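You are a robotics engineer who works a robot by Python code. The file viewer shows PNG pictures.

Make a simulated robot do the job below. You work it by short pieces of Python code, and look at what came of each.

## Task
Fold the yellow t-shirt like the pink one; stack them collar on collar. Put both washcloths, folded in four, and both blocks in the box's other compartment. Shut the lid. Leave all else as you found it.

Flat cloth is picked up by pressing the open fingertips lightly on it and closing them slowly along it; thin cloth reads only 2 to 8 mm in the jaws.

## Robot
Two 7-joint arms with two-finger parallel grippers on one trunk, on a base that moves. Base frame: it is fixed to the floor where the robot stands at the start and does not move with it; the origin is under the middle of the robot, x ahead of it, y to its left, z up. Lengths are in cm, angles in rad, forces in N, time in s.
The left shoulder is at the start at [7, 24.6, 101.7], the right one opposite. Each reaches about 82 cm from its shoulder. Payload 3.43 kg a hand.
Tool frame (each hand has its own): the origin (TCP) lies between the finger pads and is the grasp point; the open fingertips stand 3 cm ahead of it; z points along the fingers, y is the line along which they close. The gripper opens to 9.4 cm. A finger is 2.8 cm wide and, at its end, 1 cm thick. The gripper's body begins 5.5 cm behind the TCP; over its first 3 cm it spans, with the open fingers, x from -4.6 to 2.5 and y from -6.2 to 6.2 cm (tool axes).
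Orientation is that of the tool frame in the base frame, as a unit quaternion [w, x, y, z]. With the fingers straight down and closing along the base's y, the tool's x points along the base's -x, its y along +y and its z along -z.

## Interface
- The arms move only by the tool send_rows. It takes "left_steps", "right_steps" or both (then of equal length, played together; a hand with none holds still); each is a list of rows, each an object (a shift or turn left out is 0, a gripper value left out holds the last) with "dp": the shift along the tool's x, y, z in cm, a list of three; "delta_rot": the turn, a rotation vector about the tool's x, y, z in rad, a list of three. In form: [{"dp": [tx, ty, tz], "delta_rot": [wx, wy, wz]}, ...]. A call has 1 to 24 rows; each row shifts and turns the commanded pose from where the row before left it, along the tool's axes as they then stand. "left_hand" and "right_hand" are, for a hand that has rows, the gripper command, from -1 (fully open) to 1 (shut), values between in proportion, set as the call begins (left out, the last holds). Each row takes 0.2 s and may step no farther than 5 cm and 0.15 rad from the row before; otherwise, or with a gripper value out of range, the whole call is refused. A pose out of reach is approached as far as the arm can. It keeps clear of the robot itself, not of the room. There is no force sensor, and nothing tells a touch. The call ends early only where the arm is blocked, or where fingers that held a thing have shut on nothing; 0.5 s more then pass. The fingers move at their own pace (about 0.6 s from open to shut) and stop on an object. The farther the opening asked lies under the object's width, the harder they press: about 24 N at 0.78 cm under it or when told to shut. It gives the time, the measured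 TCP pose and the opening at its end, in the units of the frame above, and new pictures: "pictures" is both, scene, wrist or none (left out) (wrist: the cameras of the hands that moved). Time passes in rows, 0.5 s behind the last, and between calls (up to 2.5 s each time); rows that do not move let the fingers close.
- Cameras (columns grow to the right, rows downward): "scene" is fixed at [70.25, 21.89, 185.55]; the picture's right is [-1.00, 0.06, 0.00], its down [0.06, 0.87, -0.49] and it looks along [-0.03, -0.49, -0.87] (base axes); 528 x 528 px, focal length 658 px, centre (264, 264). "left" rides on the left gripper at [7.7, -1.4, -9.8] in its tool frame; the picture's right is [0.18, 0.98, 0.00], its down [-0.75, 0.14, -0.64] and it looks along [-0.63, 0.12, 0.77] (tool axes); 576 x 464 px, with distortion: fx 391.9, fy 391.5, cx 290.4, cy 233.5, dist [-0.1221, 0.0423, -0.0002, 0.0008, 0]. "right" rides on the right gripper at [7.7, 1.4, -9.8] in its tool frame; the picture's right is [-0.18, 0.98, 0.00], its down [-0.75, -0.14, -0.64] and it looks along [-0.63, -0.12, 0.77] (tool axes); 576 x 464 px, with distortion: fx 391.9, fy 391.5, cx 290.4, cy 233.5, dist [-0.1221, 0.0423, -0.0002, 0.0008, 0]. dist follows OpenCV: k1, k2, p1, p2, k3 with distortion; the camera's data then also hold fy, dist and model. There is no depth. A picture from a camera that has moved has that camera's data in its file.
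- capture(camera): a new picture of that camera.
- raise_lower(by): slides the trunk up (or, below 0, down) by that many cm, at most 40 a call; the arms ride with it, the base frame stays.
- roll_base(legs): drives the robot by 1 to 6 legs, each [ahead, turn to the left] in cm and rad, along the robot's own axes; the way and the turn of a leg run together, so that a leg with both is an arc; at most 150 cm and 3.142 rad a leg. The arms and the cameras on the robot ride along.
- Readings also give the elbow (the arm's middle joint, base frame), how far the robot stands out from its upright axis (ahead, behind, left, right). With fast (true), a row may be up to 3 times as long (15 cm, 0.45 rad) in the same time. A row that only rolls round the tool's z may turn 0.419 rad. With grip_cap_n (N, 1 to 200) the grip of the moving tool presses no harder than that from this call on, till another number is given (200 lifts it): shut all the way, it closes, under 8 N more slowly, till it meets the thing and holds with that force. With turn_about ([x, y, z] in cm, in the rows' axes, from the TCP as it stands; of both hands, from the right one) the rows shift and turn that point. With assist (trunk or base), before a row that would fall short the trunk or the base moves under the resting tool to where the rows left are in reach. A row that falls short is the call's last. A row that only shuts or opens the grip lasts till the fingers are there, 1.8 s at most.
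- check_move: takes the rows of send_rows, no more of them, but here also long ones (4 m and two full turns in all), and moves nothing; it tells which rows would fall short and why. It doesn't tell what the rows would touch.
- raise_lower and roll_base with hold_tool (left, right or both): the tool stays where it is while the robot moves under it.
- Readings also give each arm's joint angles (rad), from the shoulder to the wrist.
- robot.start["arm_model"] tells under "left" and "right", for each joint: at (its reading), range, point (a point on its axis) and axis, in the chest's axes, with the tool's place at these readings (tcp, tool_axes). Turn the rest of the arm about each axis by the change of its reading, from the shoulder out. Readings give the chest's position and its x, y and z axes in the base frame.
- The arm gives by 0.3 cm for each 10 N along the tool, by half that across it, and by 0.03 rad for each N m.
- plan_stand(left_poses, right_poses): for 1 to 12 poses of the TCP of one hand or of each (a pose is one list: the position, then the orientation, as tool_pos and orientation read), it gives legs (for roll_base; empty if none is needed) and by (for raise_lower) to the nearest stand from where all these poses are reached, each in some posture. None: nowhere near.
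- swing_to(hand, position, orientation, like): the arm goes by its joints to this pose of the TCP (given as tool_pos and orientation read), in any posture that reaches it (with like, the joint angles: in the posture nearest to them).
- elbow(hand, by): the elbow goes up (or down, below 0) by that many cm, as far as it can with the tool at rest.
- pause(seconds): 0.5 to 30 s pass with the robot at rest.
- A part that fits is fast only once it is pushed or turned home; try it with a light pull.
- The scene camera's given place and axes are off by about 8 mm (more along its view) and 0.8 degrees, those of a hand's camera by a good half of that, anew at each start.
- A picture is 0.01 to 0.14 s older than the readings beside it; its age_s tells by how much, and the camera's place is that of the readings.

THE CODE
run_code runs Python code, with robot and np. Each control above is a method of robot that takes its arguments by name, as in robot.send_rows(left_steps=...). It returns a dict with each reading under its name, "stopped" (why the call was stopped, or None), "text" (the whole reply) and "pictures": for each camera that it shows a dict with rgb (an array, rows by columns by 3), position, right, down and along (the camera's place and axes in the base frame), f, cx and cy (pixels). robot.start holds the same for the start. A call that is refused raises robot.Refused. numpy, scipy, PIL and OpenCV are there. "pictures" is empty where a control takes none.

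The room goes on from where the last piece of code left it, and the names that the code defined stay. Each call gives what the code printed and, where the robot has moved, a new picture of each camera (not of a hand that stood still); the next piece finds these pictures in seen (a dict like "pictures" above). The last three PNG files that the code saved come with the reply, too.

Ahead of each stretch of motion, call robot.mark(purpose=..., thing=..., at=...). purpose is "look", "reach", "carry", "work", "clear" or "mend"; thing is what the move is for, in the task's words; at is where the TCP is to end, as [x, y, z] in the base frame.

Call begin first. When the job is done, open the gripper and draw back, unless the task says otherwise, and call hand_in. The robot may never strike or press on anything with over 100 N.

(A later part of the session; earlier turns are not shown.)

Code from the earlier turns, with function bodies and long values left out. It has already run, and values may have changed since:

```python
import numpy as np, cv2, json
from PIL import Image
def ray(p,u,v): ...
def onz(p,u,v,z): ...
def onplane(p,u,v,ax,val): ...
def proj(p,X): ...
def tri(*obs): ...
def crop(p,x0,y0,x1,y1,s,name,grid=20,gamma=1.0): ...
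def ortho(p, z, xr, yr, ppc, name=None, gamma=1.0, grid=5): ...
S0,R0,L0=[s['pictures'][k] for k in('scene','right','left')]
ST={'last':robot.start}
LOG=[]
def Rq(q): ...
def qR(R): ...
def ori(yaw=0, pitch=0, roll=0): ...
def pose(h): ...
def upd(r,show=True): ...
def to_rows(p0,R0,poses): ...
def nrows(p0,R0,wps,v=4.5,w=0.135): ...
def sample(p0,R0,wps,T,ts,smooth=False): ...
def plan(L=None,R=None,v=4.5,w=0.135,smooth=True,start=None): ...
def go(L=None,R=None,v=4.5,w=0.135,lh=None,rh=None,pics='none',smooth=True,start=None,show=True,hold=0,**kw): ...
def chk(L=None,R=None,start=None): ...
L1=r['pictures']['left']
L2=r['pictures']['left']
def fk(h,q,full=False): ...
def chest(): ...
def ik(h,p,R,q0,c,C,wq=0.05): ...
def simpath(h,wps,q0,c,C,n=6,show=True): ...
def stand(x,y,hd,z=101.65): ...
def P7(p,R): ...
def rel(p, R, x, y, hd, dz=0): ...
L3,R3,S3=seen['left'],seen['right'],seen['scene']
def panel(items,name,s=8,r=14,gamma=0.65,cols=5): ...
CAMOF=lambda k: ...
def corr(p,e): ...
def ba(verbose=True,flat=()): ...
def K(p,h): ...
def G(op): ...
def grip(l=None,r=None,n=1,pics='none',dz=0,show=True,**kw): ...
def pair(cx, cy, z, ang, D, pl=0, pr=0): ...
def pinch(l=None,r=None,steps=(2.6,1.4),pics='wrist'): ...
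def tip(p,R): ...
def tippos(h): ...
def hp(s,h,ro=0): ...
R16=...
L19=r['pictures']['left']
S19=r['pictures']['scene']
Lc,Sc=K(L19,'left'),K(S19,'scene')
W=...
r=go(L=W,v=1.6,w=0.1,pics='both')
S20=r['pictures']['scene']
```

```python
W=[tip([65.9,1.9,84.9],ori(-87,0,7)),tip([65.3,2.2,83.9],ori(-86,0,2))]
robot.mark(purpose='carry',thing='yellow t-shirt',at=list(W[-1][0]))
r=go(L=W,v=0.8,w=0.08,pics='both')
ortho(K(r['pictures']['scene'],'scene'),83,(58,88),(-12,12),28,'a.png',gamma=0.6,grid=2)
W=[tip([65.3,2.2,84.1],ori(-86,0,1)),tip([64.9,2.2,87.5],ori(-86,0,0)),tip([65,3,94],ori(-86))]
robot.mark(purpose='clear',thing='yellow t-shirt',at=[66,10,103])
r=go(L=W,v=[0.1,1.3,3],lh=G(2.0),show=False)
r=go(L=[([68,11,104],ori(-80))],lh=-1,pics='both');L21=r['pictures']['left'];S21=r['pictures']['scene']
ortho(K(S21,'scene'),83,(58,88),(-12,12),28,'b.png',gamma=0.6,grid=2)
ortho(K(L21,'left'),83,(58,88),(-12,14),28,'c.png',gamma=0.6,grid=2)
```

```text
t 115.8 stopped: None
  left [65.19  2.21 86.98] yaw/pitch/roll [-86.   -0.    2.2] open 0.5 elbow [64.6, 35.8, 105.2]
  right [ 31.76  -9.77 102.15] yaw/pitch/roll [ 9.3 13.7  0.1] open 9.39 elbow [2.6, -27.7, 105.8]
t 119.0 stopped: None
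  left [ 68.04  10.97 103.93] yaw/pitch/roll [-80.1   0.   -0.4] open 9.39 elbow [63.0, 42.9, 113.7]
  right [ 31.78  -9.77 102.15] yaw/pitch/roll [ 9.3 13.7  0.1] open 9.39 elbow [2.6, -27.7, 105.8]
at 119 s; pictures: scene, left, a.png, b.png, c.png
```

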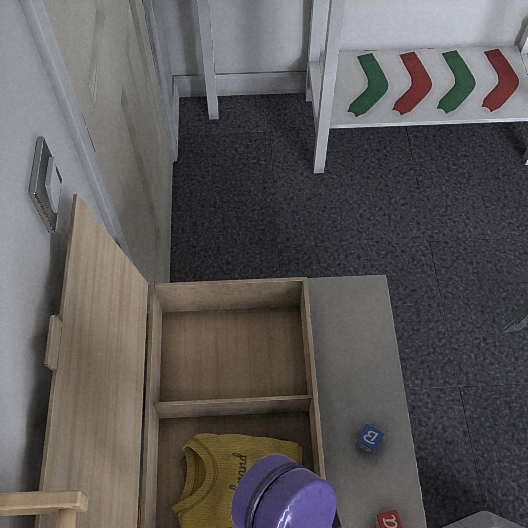

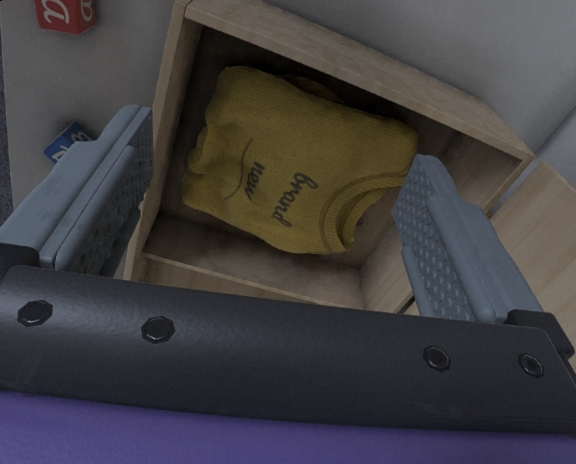

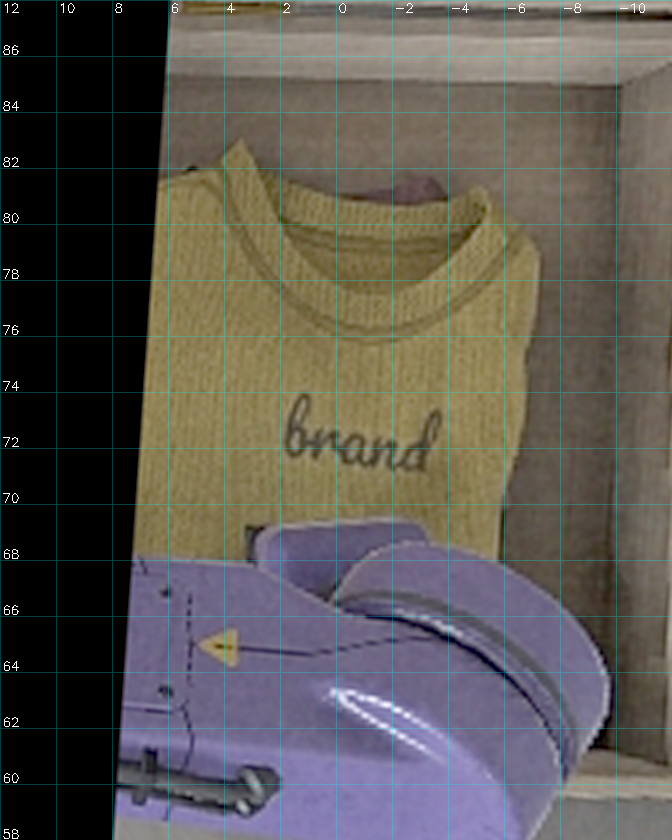

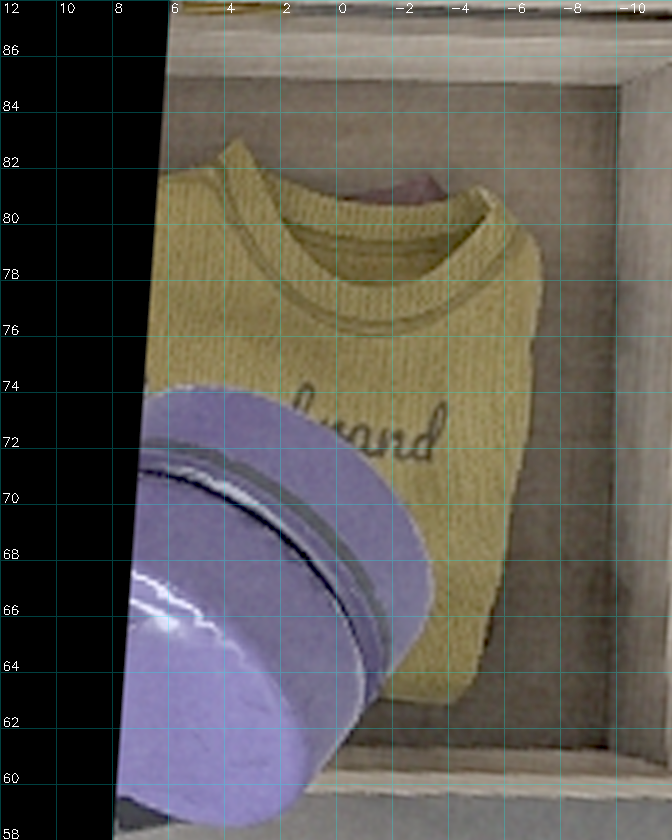

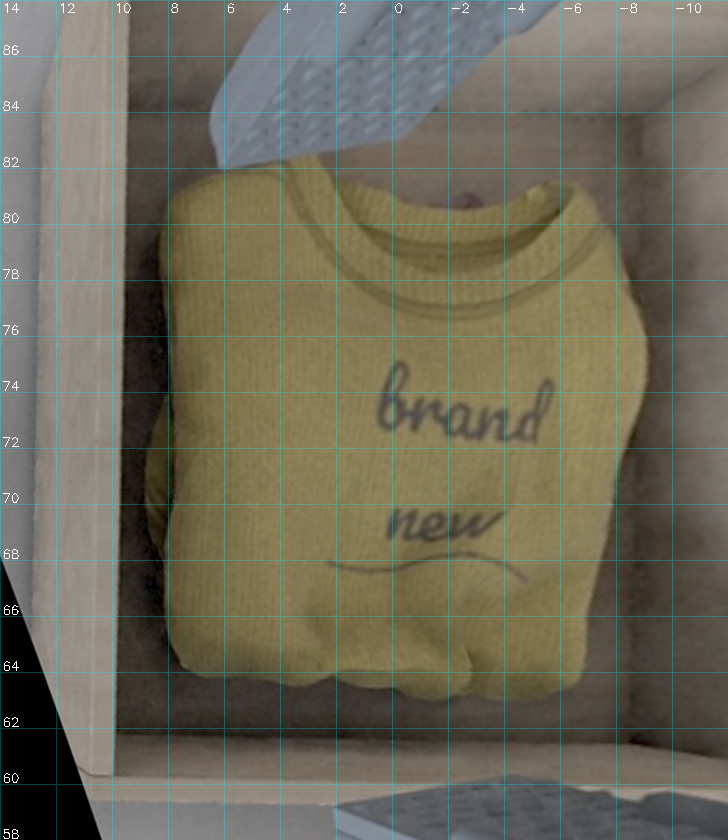

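```python
Lc,Sc=K(L21,'left'),K(S21,'scene')
def X2(pl,ps,z=83):
    a=proj(Lc,[pl[0],pl[1],z])[0];b=proj(Sc,[ps[0],ps[1],z])[0];return tri((Lc,*a),(Sc,*b))
print('d top',X2((74.4,-5.5),(73.4,-3.7)))
print('neck bottom',X2((76.8,-2.2),(76.2,-1.3)))
print('neck corner R',X2((81.1,-6.3),(80.8,-5.4)))
print('neck corner L',X2((81.1,2.1),(80.8,2.0)))
print('fold end R',X2((63.3,-6.3),(63.0,-4.5)))
crop(L21,150,40,450,290,4,'a.png',gamma=0.5)
ortho(Lc,85.2,(58,88),(-12,14),28,'b.png',gamma=0.55,grid=2)
Rc=K(LOG[-0]['pictures'].get('right') if False else R16,'right')
```

```text
d top (array([73.34, -2.81, 86.55]), [0.05, 0.05])
neck bottom (array([76.08, -0.86, 85.02]), [0.01, 0.01])
neck corner R (array([80.55, -5.15, 84.33]), [0.15, 0.15])
neck corner L (array([80.85,  2.17, 83.35]), [0.14, 0.14])
fold end R (array([63.4 , -3.65, 86.35]), [0.16, 0.16])
at 119 s; pictures: a.png, b.png
```

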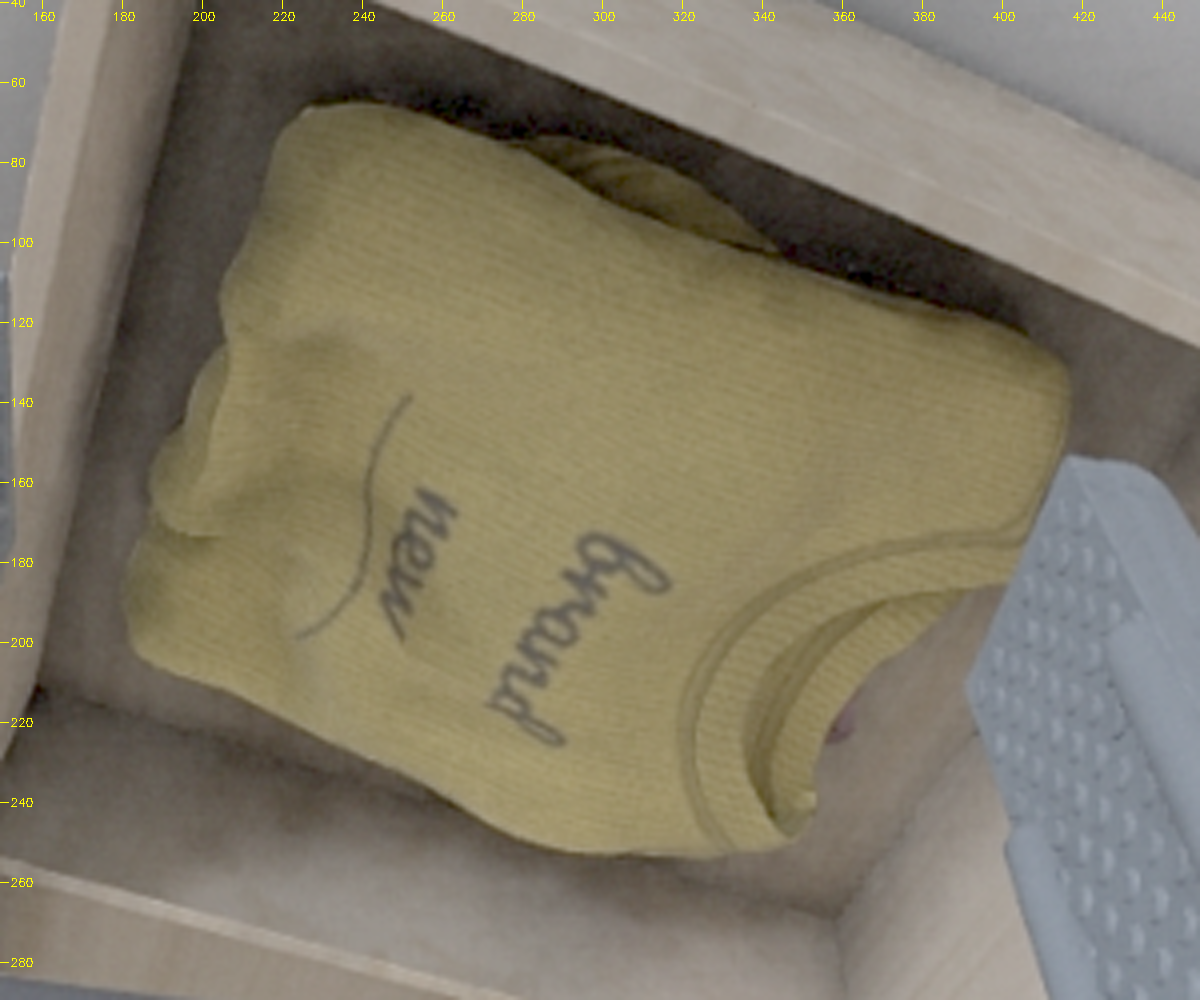

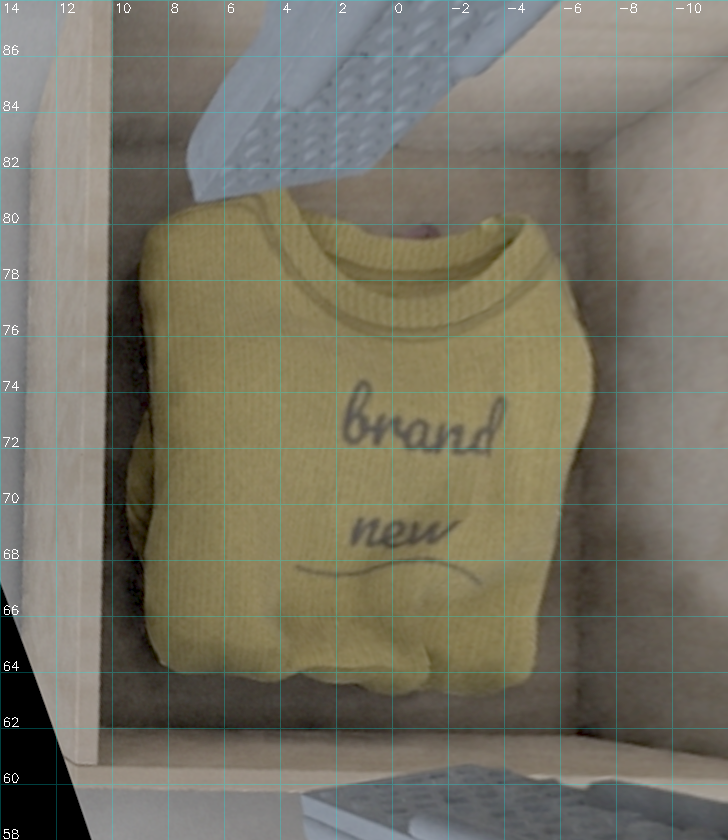

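```python
Rc,Sc0,Lc0=K(R3,'right'),K(S0,'scene'),K(L0,'left')
panel([(R3,263,45),(S0,273,487),(L0,180,131),(R3,279.5,87),(S0,239,502),(L0,191.5,162)],'a.png',s=7,r=16,cols=3,gamma=0.5)
print('new',tri((Rc,263,45),(Sc0,273,487),(Lc0,180,131)))
print('b',tri((Rc,279.5,87),(Sc0,239,502),(Lc0,191.5,162)))
print('floor corner',tri((Rc,186,168),(Sc0,158.5,417.5)))
S20c=K(S21,'scene')
# shelf under the table
Rr=K(LOG[[i for i,l in enumerate(LOG) if 'right' in l.get('pictures',{})][-1]]['pictures']['right'],'right')
print(Rr['position'])
for z in(10,20,30,40): print(z,onz(Rr,190,10,z).round(1),onz(Rr,550,8,z).round(1))
```

```text
new (array([67.69,  1.28, 82.07]), [0.03, 0.12, 0.13])
b (array([72.93,  3.1 , 81.74]), [0.06, 0.06, 0.12])
floor corner (array([ 85.32, -10.95,  80.65]), [0.01, 0.01])
[ 61.57357871   8.13432191 111.53150472]
10 [87.8 19.9 10. ] [ 3.  34.4 10. ]
20 [85.2 18.7 20. ] [ 8.8 31.8 20. ]
30 [82.6 17.5 30. ] [14.5 29.2 30. ]
40 [80.1 16.4 40. ] [20.3 26.6 40. ]
at 119 s; pictures: a.png
```

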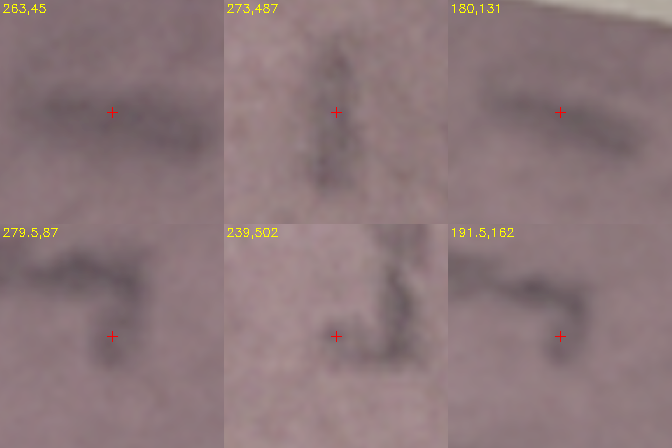

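```python
Rw=[([50,-16,103],ori(45,8)),([68,-15,96],ori(68,6))]
Lw=[([66,19,108],ori(-85)),([62,27,112],ori(-90))]
chk(L=Lw,R=Rw)
robot.mark(purpose='reach',thing='yellow t-shirt',at=[68,-15,96])
r=go(L=Lw,R=Rw,pics='both');R22=r['pictures']['right'];S22=r['pictures']['scene']
crop(R22,140,60,500,330,3,'a.png',gamma=0.45)
crop(S22,130,380,340,528,5,'b.png',gamma=0.5)
```

```text
every row is in reach
t 121.7 stopped: None
  left [ 61.97  27.07 111.94] yaw/pitch/roll [-90.2  -0.    0.2] open 9.39 elbow [57.2, 56.9, 116.2]
  right [ 67.97 -15.01  95.98] yaw/pitch/roll [67.8  5.9  0.1] open 9.39 elbow [33.7, -18.6, 112.8]
at 122 s; pictures: scene, right, left, a.png, b.png
```

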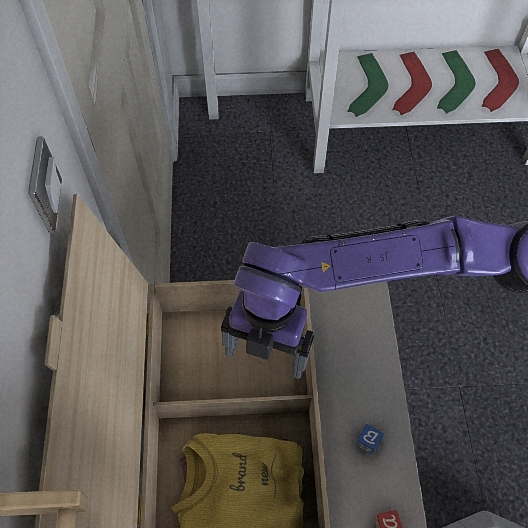

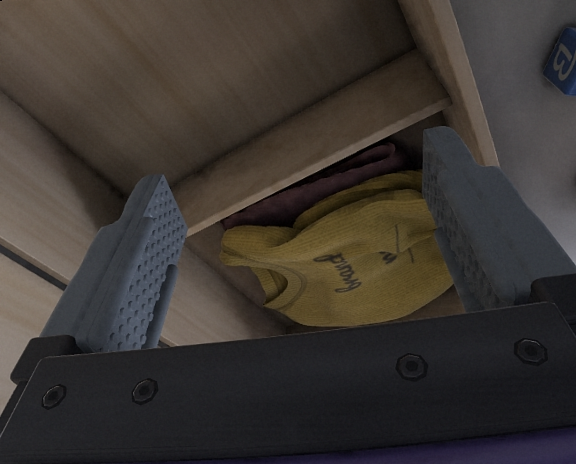

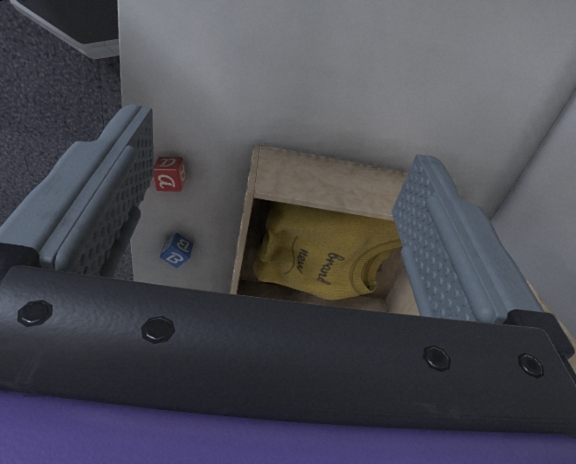

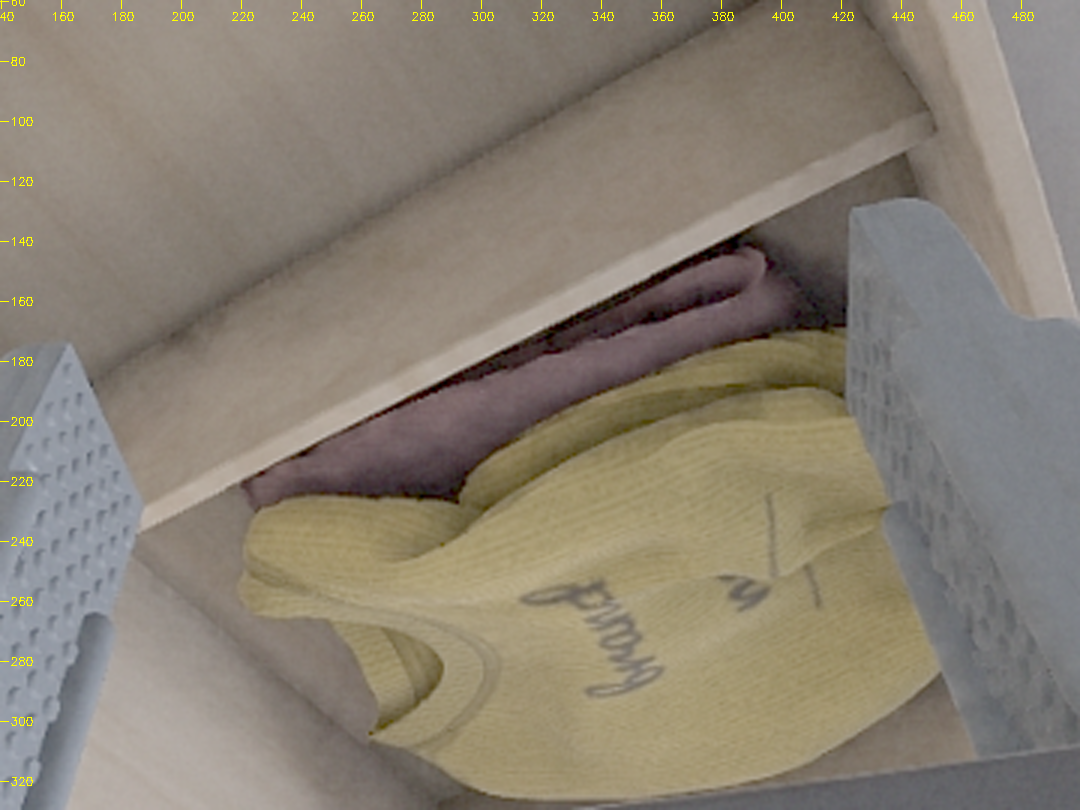

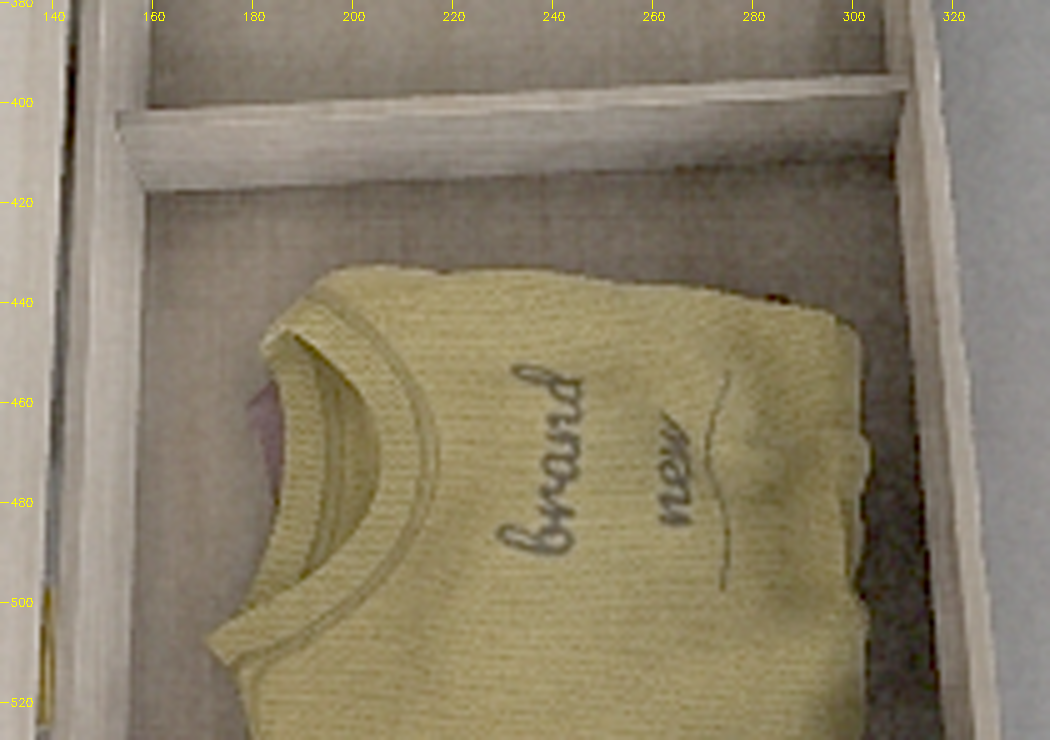

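```python
Rc,Sc=K(R22,'right'),K(S22,'scene')
for n,a,b in[('d top',(314,260),(232.5,453.5)),('b top',(335,290),(229.5,488)),('wave R',(396,224),(275,454)),('wave L',(412.5,262),(274,497.5)),('neck',(306,281),(217.5,472)),('colL',(263,304),(170.5,508)),('colR',(220,255),(181.5,449)),('n',(385,263),(267,484))]:
    print(n,tri((Rc,*a),(Sc,*b)))
for uv in[(291,226),(320,201),(360,180),(400,170)]: print('lower half edge',onz(Rc,*uv,82.2).round(1),onz(Rc,*uv,82.8).round(1))
print('pink corner',onz(Rc,393,147,81.3).round(1),onz(Rc,221,222,81.5).round(1))
```

```text
d top (array([73.49, -3.06, 86.08]), [0.02, 0.02])
b top (array([74.21,  1.76, 85.6 ]), [0.07, 0.07])
wave R (array([67.11, -2.66, 85.62]), [0.01, 0.01])
wave L (array([67.78,  3.37, 84.55]), [0.06, 0.06])
neck (array([75.75, -0.6 , 85.52]), [0.08, 0.08])
colL (array([83.07,  3.5 , 82.65]), [0.05, 0.05])
colR (array([81.34, -4.97, 83.13]), [0.04, 0.04])
n (array([69.08,  1.41, 85.24]), [0.48, 0.48])
lower half edge [75.  -3.7 82.2] [74.7 -4.2 82.8]
lower half edge [71.7 -4.7 82.2] [71.5 -5.2 82.8]
lower half edge [68.3 -4.8 82.2] [68.1 -5.3 82.8]
lower half edge [65.4 -4.1 82.2] [65.4 -4.5 82.8]
pink corner [65.2 -5.5 81.3] [79.9 -6.7 81.5]
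at 122 s; pictures: none, as the robot has not moved
```

```python
W=[([69,-6,96],ori(30,3)),tip([71.5,1.0,88],ori(0)),tip([71.5,1.0,83.2],ori(0))]
chk(R=W)
robot.mark(purpose='work',thing='yellow t-shirt',at=list(W[-1][0]))
r=go(R=W,v=[4,4,1.3],rh=G(8.0),pics='both',hold=2);print(W[-1][0])
crop(r['pictures']['right'],60,0,520,330,2,'a.png',gamma=0.45)
r=go(R=[tip([70,1.0,88],ori(0)),tip([66.5,1.0,89.5],ori(0))],v=2.5,pics='both');R23=r['pictures']['right'];S23=r['pictures']['scene']
L23=robot.capture(camera='left')['pictures']['left']
crop(R23,60,0,520,330,2,'b.png',gamma=0.45)
crop(L23,220,170,420,320,5,'c.png',gamma=0.45)
```

```text
every row is in reach
t 124.8 stopped: None
  left [ 61.88  27.12 111.97] yaw/pitch/roll [-90.   -0.    0.2] open 9.39 elbow [57.2, 56.8, 116.2]
  right [71.49  1.   86.56] yaw/pitch/roll [ 0.2  0.3 -0. ] open 7.97 elbow [40.2, -11.4, 105.7]
[71.5  1.  86.2]
t 127.0 stopped: None
  left [ 61.97  27.06 111.95] yaw/pitch/roll [-90.   -0.    0.2] open 9.39 elbow [57.2, 56.8, 116.2]
  right [66.53  1.03 92.18] yaw/pitch/roll [ 0.2 -0.1  0.1] open 8.0 elbow [38.1, -15.9, 105.3]
at 127 s; pictures: scene, right, a.png, b.png, c.png
```

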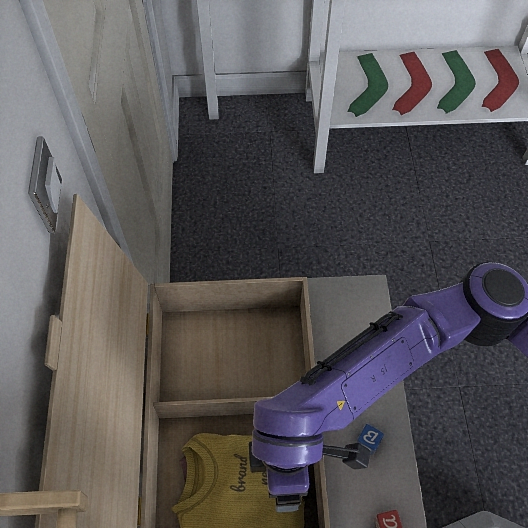

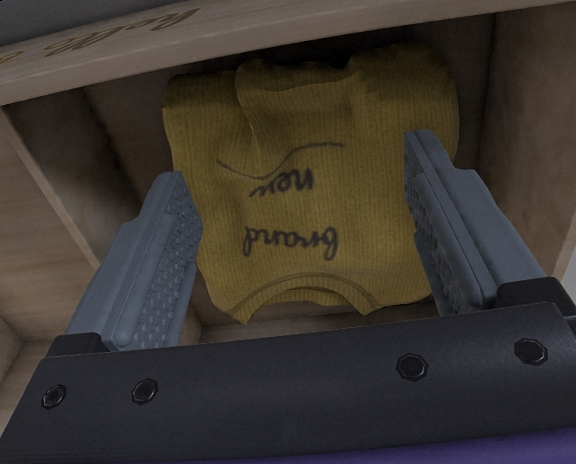

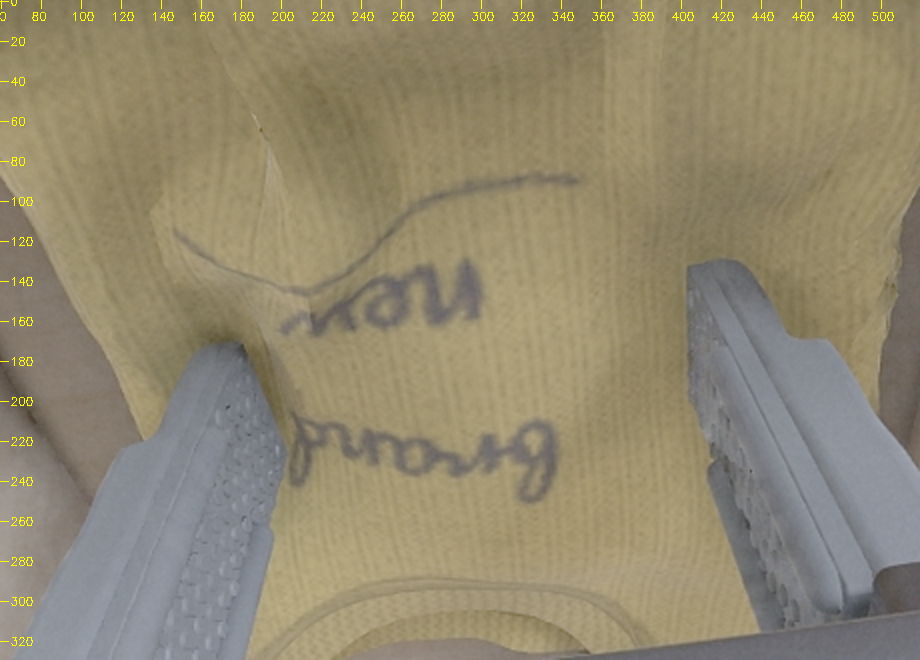

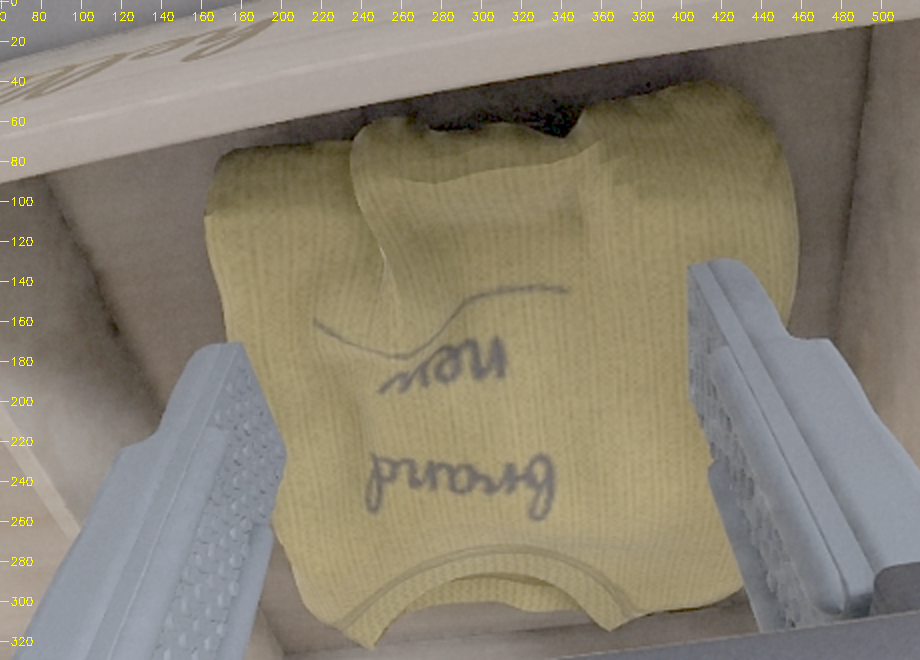

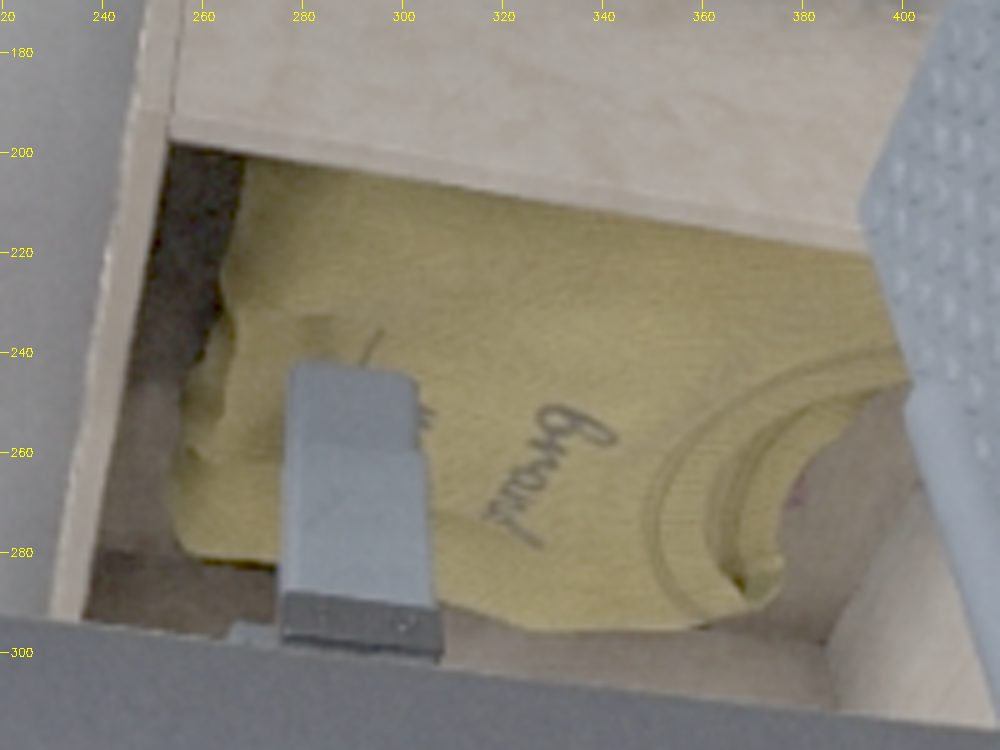

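```python
Rc,Sc,Lc=K(R23,'right'),K(S23,'scene'),K(L23,'left')
print('d top',tri((Rc,245,255),(Lc,328,279)))
print('b top',tri((Rc,328,259),(Lc,343,258)))
print('wave L',tri((Rc,343,144),(Lc,296,235.5)))
print('neck',tri((Rc,305,272),(Lc,349,271)))
ortho(Rc,85,(58,88),(-12,14),28,'a.png',gamma=0.5,grid=2)
```

```text
d top (array([73.24, -3.08, 85.42]), [0.06, 0.06])
b top (array([73.97,  1.57, 85.91]), [0.06, 0.06])
wave L (array([67.59,  3.21, 84.79]), [0.01, 0.01])
neck (array([ 7.502e+01, -3.000e-02,  8.609e+01]), [0.42, 0.42])
at 127 s; pictures: a.png
```

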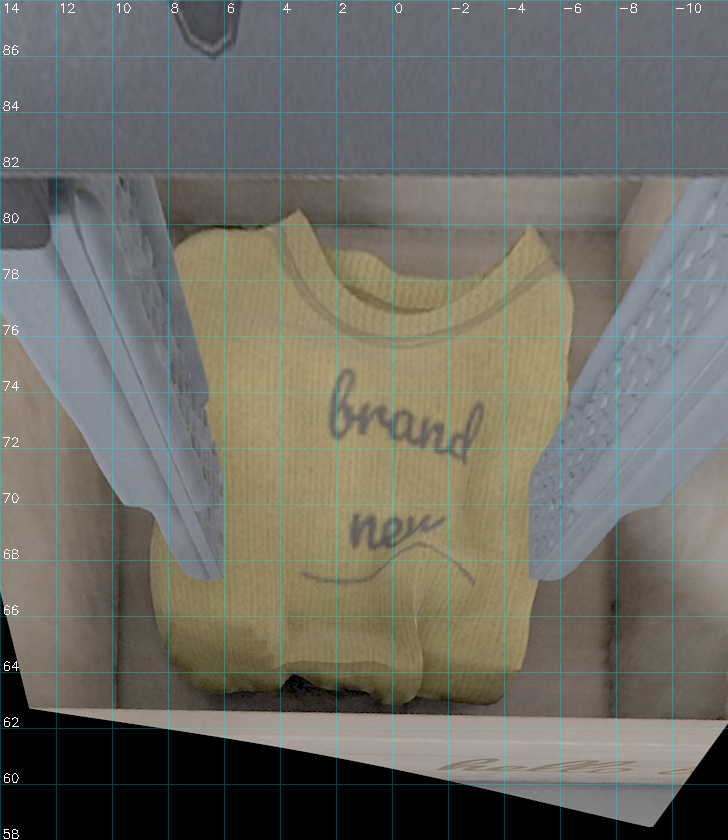

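```python
A,B=K(L1,'left'),K(L2,'left')
for n,(u_,v_) in dict(gTL=(510,192),gTR=(332,161),pTL=(302,154),rodLtop=(521,193),rodLbot=(524,181),rodMtop=(317,155),rodMbot=(319,142)).items(): print(n,onplane(B,u_,v_,0,87.5).round(2))
print('pBR',onplane(B,149,31,0,86.3).round(1),'pBL',tri((A,182,205.5),(B,323.5,50.5)))
print('bracket',tri((K(S0,'scene'),81,491),(B,116,107)))
for z in(123.5,124.5,125.5): print(z,'rod in scene',onz(K(S0,'scene'),58,520,z).round(2),onz(K(S0,'scene'),76.5,520,z).round(2))
def rodpose(h,y,el=45,back=0,x=87.5,z=124.6):
    R=ori(-90,0,90-el) if h=='left' else ori(90,0,-(90-el))
    return tip(np.array([x,y,z])-back*R.apply([0,0,1]),R)
for hd,dz in[(17,22),(20,22)]:
    cs=stand(18.8,24,hd,101.6+dz);print(hd,dz)
    for h,ys in(('left',(63.5,34.3)),('right',(43.5,14.5))):
        seq=[rodpose(h,ys[0],back=12),rodpose(h,ys[0]),rodpose(h,ys[0],back=14),(np.array([70,45 if h=='left' else 25,96]),rodpose(h,0)[1]),(np.array([58,45 if h=='left' else 25,84]),rodpose(h,0)[1]),rodpose(h,ys[1],back=12),rodpose(h,ys[1])]
        simpath(h,seq,ST['last'][h+'_joint angles'],*cs)
        chk(**{h[0].upper():[rel(p,R,18.8,24,hd,dz) for p,R in seq]})
```

```text
gTL [ 87.5   66.21 126.38]
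gTR [ 87.5   41.45 126.57]
pTL [ 87.5   37.13 126.31]
rodLtop [ 87.5   67.72 126.24]
rodLbot [ 87.5   67.7  124.58]
rodMtop [ 87.5   39.24 126.1 ]
rodMbot [ 87.5   39.21 124.29]
pBR [ 86.3  12.6 112.4] pBL (array([ 86.36,  37.82, 112.32]), [0.0, 0.0])
bracket (array([ 86.19,   8.6 , 123.68]), [0.02, 0.02])
123.5 rod in scene [ 88.09  10.9  123.5 ] [ 86.45  11.01 123.5 ]
124.5 rod in scene [ 87.81  11.07 124.5 ] [ 86.2   11.18 124.5 ]
125.5 rod in scene [ 87.52  11.23 125.5 ] [ 85.94  11.34 125.5 ]
17 22
left [ 76.9  63.5 135.2] err 0.01 q [ 1.58  0.53  2.36  1.29 -1.46 -1.93 -0.69] elbow [ 39.  70. 126.]
left [ 85.4  63.5 126.7] err 0.0 q [ 1.51  0.36  2.32  0.98 -1.71 -1.6  -0.95] elbow [ 43.  66. 124.]
left [ 75.5  63.5 136.6] err 0.0 q [ 1.6   0.55  2.38  1.32 -1.42 -1.99 -0.65] elbow [ 39.  70. 127.]
left [70. 45. 96.] err 0.01 q [ 0.79  0.58  2.    1.91 -2.39 -1.41 -0.25] elbow [ 33.  68. 106.]
left [58. 45. 84.] err 0.02 q [ 0.89  0.8   1.42  2.06 -2.81 -1.24  0.24] elbow [ 29.  72. 109.]
left [ 76.9  34.3 135.2] err 0.0 q [ 1.8   0.06  2.04  1.27 -1.48 -1.94 -0.13] elbow [ 45.  57. 132.]
left [ 85.4  34.3 126.7] err 0.0 q [ 1.68 -0.08  1.97  0.95 -1.74 -1.61 -0.4 ] elbow [ 47.  53. 128.]
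left hand would fall short: row 6, 7 (row 6: the arm would meet the other arm; short by 24.8 cm and 0.0 rad; another posture of the arm reaches the last pose; with assist the robot looks for a place from which the rows are in reach)
right [ 76.9  43.5 135.2] err 0.0 q [2.16 0.   1.5  1.05 0.71 1.96 2.21] elbow [ 55.  12. 140.]
right [ 85.4  43.5 126.7] err 0.0 q [ 1.94 -0.02  1.48  0.87  0.66  1.72  2.24] elbow [ 57.  14. 134.]
right [ 75.5  43.5 136.6] err 0.0 q [ 2.2  -0.    1.51  1.06  0.72  1.99  2.2 ] elbow [ 54.  12. 140.]
right [70. 25. 96.] err 0.01 q [ 1.51  0.7   1.19  2.13 -0.03  1.79  2.96] elbow [ 60.  -6. 121.]
right [58. 25. 84.] err 0.0 q [ 0.99  0.58  1.21  2.1  -0.62  2.07  2.96] elbow [ 57.  -4. 109.]
right [ 76.9  14.5 135.2] err 0.0 q [1.94 0.95 1.9  1.89 0.4  2.27 1.84] elbow [ 56. -13. 131.]
right [ 85.4  14.5 126.7] err 0.0 q [1.67 0.93 1.92 1.77 0.38 1.95 1.95] elbow [ 57. -13. 127.]
every row is in reach
20 22
left [ 76.9  63.5 135.2] err 0.01 q [ 1.6   0.44  2.36  1.22 -1.49 -1.9  -0.73] elbow [ 39.  69. 127.]
left [ 85.4  63.5 126.7] err 0.0 q [ 1.55  0.26  2.3   0.87 -1.73 -1.56 -1.01] elbow [ 42.  64. 125.]
left [ 75.5  63.5 136.6] err 0.0 q [ 1.61  0.46  2.38  1.25 -1.45 -1.96 -0.69] elbow [ 38.  69. 127.]
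left [70. 45. 96.] err 0.02 q [ 0.81  0.51  1.98  1.86 -2.39 -1.4  -0.29] elbow [ 32.  67. 106.]
left [58. 45. 84.] err 0.0 q [ 0.73  0.75  1.59  2.02 -2.81 -1.22  0.07] elbow [ 26.  71. 106.]
left [ 76.9  34.3 135.2] err 0.0 q [ 1.7  -0.09  2.21  1.2  -1.62 -2.03 -0.18] elbow [ 45.  55. 129.]
left [ 85.4  34.3 126.7] err 0.0 q [ 1.63 -0.22  2.12  0.84 -1.87 -1.62 -0.49] elbow [ 46.  51. 127.]
left hand would fall short: row 4, 6, 7 (row 4: the arm would meet the other arm; short by 9.8 cm and 0.0 rad; another posture of the arm reaches the last pose; with assist the robot looks for a place from which the rows are in reach)
right [ 76.9  43.5 135.2] err 0.0 q [2.17 0.09 1.48 1.13 0.7  1.99 2.23] elbow [ 56.  12. 140.]
right [ 85.4  43.5 126.7] err 0.0 q [1.95 0.08 1.46 0.98 0.65 1.75 2.27] elbow [ 59.  13. 134.]
right [ 75.5  43.5 136.6] err 0.0 q [2.21 0.08 1.48 1.14 0.71 2.02 2.22] elbow [ 56.  12. 141.]
right [70. 25. 96.] err 0.02 q [ 1.5   0.77  1.18  2.17 -0.06  1.82  2.96] elbow [ 61.  -6. 121.]
right [58. 25. 84.] err 0.0 q [ 0.96  0.63  1.22  2.13 -0.66  2.1   2.96] elbow [ 58.  -4. 108.]
right [ 76.9  14.5 135.2] err 0.39 q [1.92 1.02 1.94 1.94 0.35 2.34 1.8 ] elbow [ 57. -13. 131.]
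right [ 85.4  14.5 126.7] err 0.0 q [1.63 1.02 1.97 1.82 0.35 1.99 1.92] elbow [ 58. -13. 126.]
every row is in reach
at 127 s; pictures: scene
```

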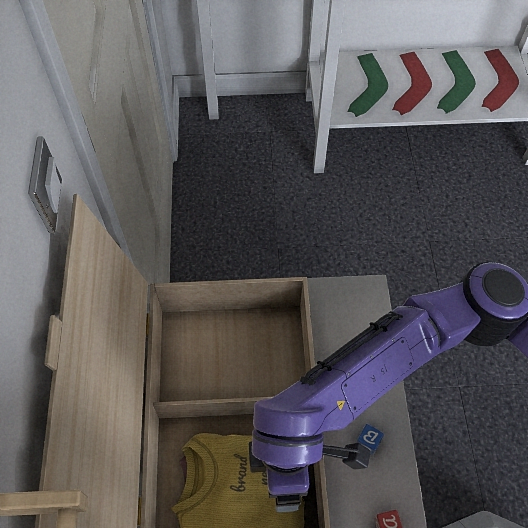

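```python
robot.mark(purpose='reach',thing='green washcloth',at=[69,40,112])
r=upd(robot.raise_lower(by=20))
r=upd(robot.roll_base(legs=[[0,float(np.radians(43))]]))
print(r['text'])
def rodpose(h,y,el=45,back=0,x=86.9,z=125.3):
    R=ori(-90,0,90-el) if h=='left' else ori(90,0,-(90-el))
    return tip(np.array([x,y,z])-back*R.apply([0,0,1]),R)
Lw=[rodpose('left',63.2,back=16),rodpose('left',63.2,back=6)]
Rw=[rodpose('right',44.2,back=16),rodpose('right',44.2,back=6)]
chk(L=Lw,R=Rw)
```

```text
t 130.1 stopped: None
  left [ 62.05  27.06 131.87] yaw/pitch/roll [-90.   -0.    0.2] open 9.39 elbow [57.01, 56.9, 136.4]
  right [ 66.58   1.09 112.  ] yaw/pitch/roll [ 0.2 -0.1  0.1] open 8.0 elbow [38.1, -15.8, 125.2]
t 132.7 stopped: None
  left [ 48.85  55.18 131.97] yaw/pitch/roll [-47.8  -0.    0. ] open 9.39 elbow [25.0, 74.0, 136.4]
  right [ 69.62  39.   112.1 ] yaw/pitch/roll [42.5 -0.1  0.1] open 8.0 elbow [59.89, 7.4, 125.2]
t: 132.7
left_tool_pos: [48.85, 55.18, 131.97]
left_orientation: [0.0, 0.405, 0.914, 0.0]
left_opening: 9.39
left_joint angles: [2.525, 0.974, 1.367, 1.876, 0.176, -2.571, 0.949]
left_elbow: [25.0, 74.0, 136.4]
right_tool_pos: [69.62, 39.0, 112.1]
right_orientation: [-0.001, -0.362, 0.932, 0.001]
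right_opening: 8.0
right_joint angles: [1.686, 0.154, 1.696, 1.257, 0.881, 2.166, 3.011]
right_elbow: [59.89, 7.4, 125.2]
trunk travel left (down, up): [-79.6, 4.4]
robot x, y, heading: [18.61, 24.38, 0.25]
stands out: [59.0, 27.0, 54.0, 33.0]
chest position: [18.85, 23.98, 121.55]
chest axes: [[0.9697, 0.2445, -0.0004], [-0.2445, 0.9697, 0.0006], [0.0005, -0.0005, 1.0]]
every row is in reach
at 133 s; pictures: scene, right, left
```

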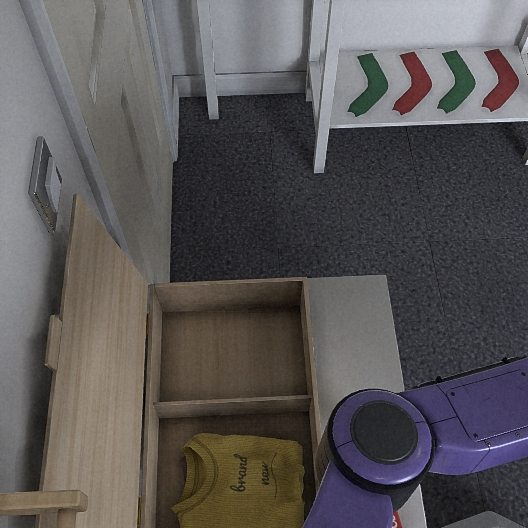

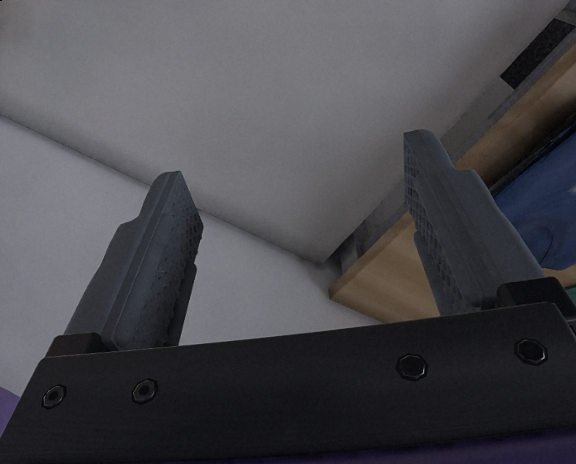

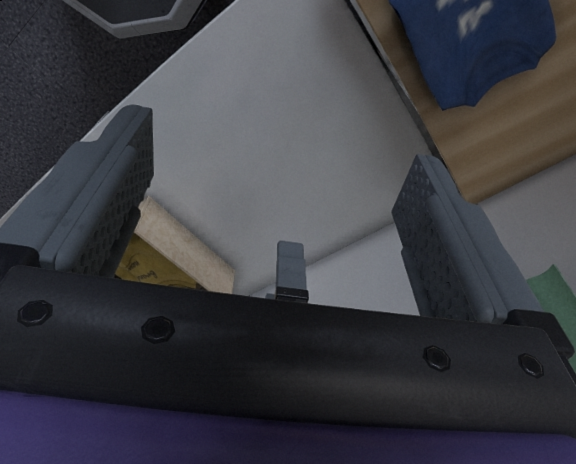

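```python
robot.mark(purpose='reach',thing='green washcloth',at=list(Rw[-1][0]))
r=go(L=[([62,61,137],ori(-72,0,22)),rodpose('left',63.2,back=14)],R=[([70,42,127],ori(68,0,-20)),rodpose('right',44.2,back=14)],lh=G(4.2),rh=G(4.2),pics='wrist')
L24,R24=r['pictures']['left'],r['pictures']['right']
r=go(L=[rodpose('left',63.2,back=5)],R=[rodpose('right',44.2,back=5)],v=3,pics='wrist')
L25,R25=r['pictures']['left'],r['pictures']['right']
def draw_rod(p,x,z,rad=0.85,ys=(10,69)):
    im=(255*(p['rgb']/255.)**0.6).astype(np.uint8).copy()
    d=np.array([x,z])-p['position'][[0,2]];d/=np.linalg.norm(d);n=np.array([-d[1],d[0]])
    for sg in(-1,1):
        P=np.array([[x+sg*rad*n[0],y,z+sg*rad*n[1]] for y in np.arange(ys[0],ys[1],1.0)])
        ok=((P-p['position'])@p['along']>3)&(np.linalg.norm(np.cross(P-p['position'],p['along']),axis=1)<1.1*((P-p['position'])@p['along']))
        for u_,v_ in proj(p,P[ok]): cv2.circle(im,(int(round(u_)),int(round(v_))),1,(255,0,0),-1)
    return im
Image.fromarray(np.vstack([np.hstack([draw_rod(K(L24,'left'),86.9,125.3),draw_rod(K(R24,'right'),86.9,125.3)]),np.hstack([draw_rod(K(L25,'left'),86.9,125.3),draw_rod(K(R25,'right'),86.9,125.3)])])).save('a.png')
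```

```text
t 135.0 stopped: None
  left [ 74.84  63.26 137.37] yaw/pitch/roll [-90.1  -0.   44.9] open 4.19 elbow [36.5, 71.7, 129.9]
  right [ 74.86  44.21 137.37] yaw/pitch/roll [ 89.8  -0.3 -45. ] open 4.19 elbow [51.2, 14.7, 138.9]
t 137.1 stopped: None
  left [ 81.34  63.23 130.94] yaw/pitch/roll [-90.1   0.   45. ] open 4.19 elbow [39.7, 69.9, 127.5]
  right [ 81.29  44.29 130.91] yaw/pitch/roll [ 90.2   0.2 -45. ] open 4.19 elbow [53.8, 15.2, 134.8]
at 137 s; pictures: scene, right, left, a.png
```

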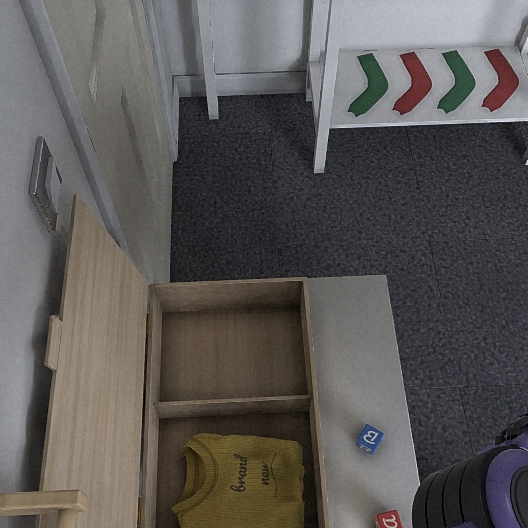

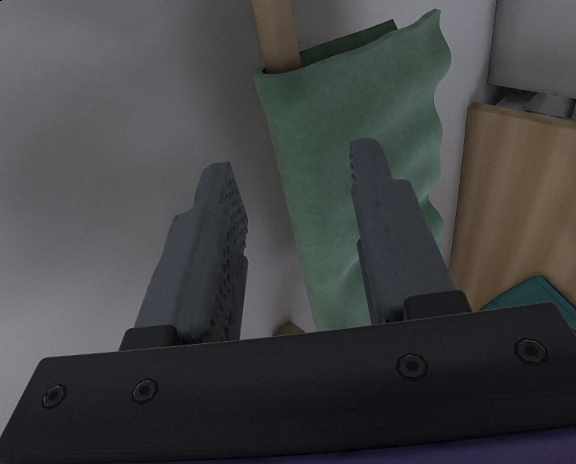

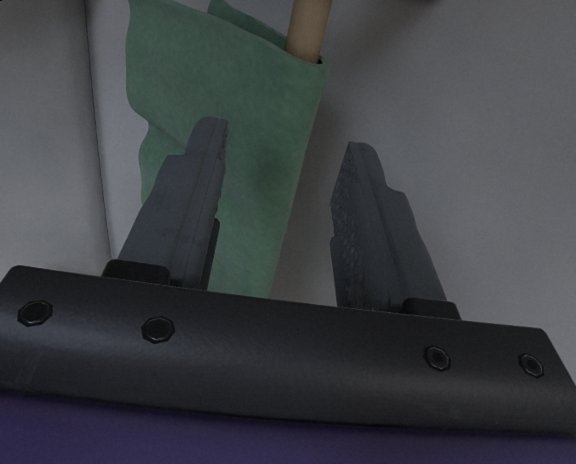

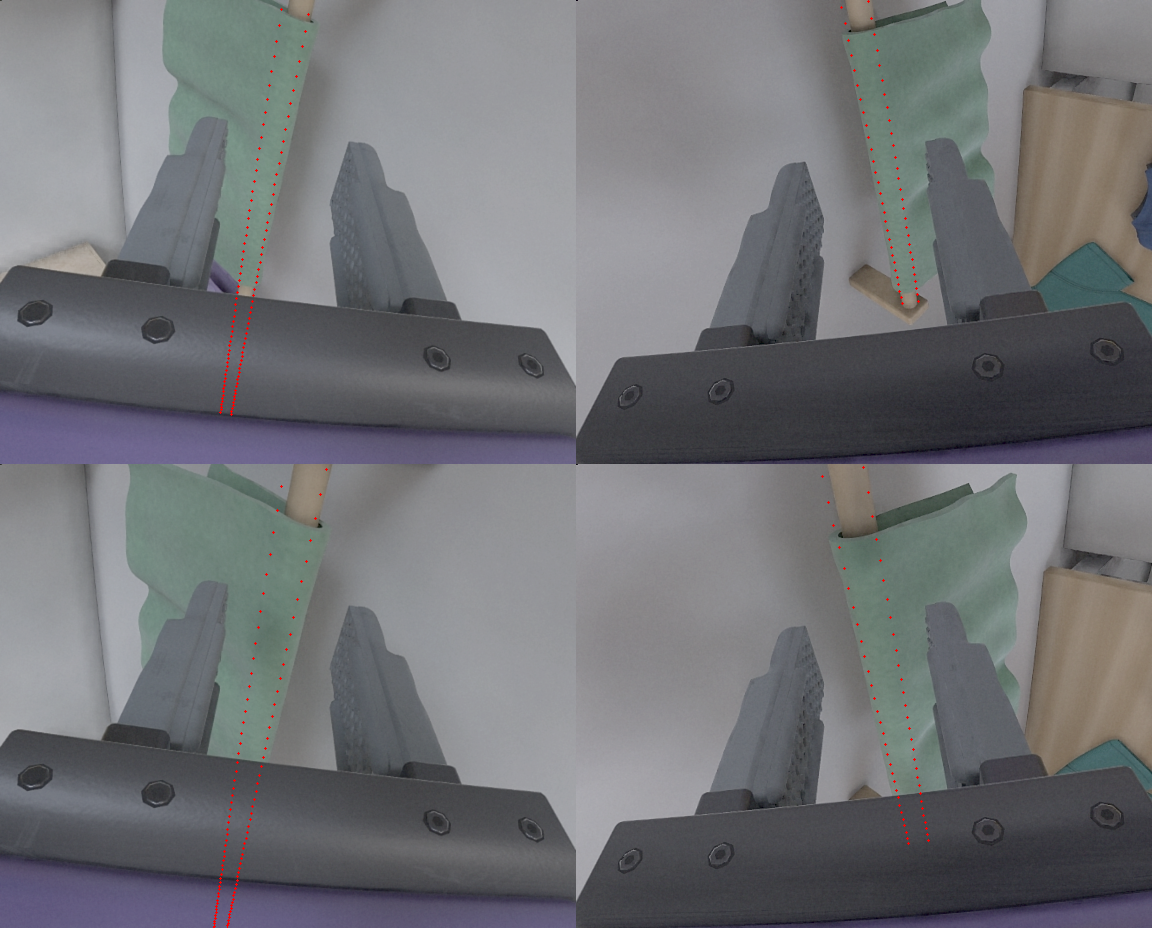

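```python
def side(items,name,s,gamma=0.6):
    ims=[]
    for p,x0,y0,x1,y1 in items:
        crop(p,x0,y0,x1,y1,s,'tmp.png',gamma=gamma);ims.append(np.array(Image.open('tmp.png')))
    import os;os.remove('tmp.png')
    w=max(i.shape[1] for i in ims)
    Image.fromarray(np.vstack([np.pad(i,((0,0),(0,w-i.shape[1]),(0,0))) for i in ims])).save(name)
side([(R25,230,0,470,100),(R24,230,0,470,60),(R24,260,250,380,330)],'a.png',4)
side([(L25,110,0,350,90),(L24,140,0,350,50),(L24,190,250,300,305)],'b.png',4)
```

```text
at 137 s; pictures: a.png, b.png
```

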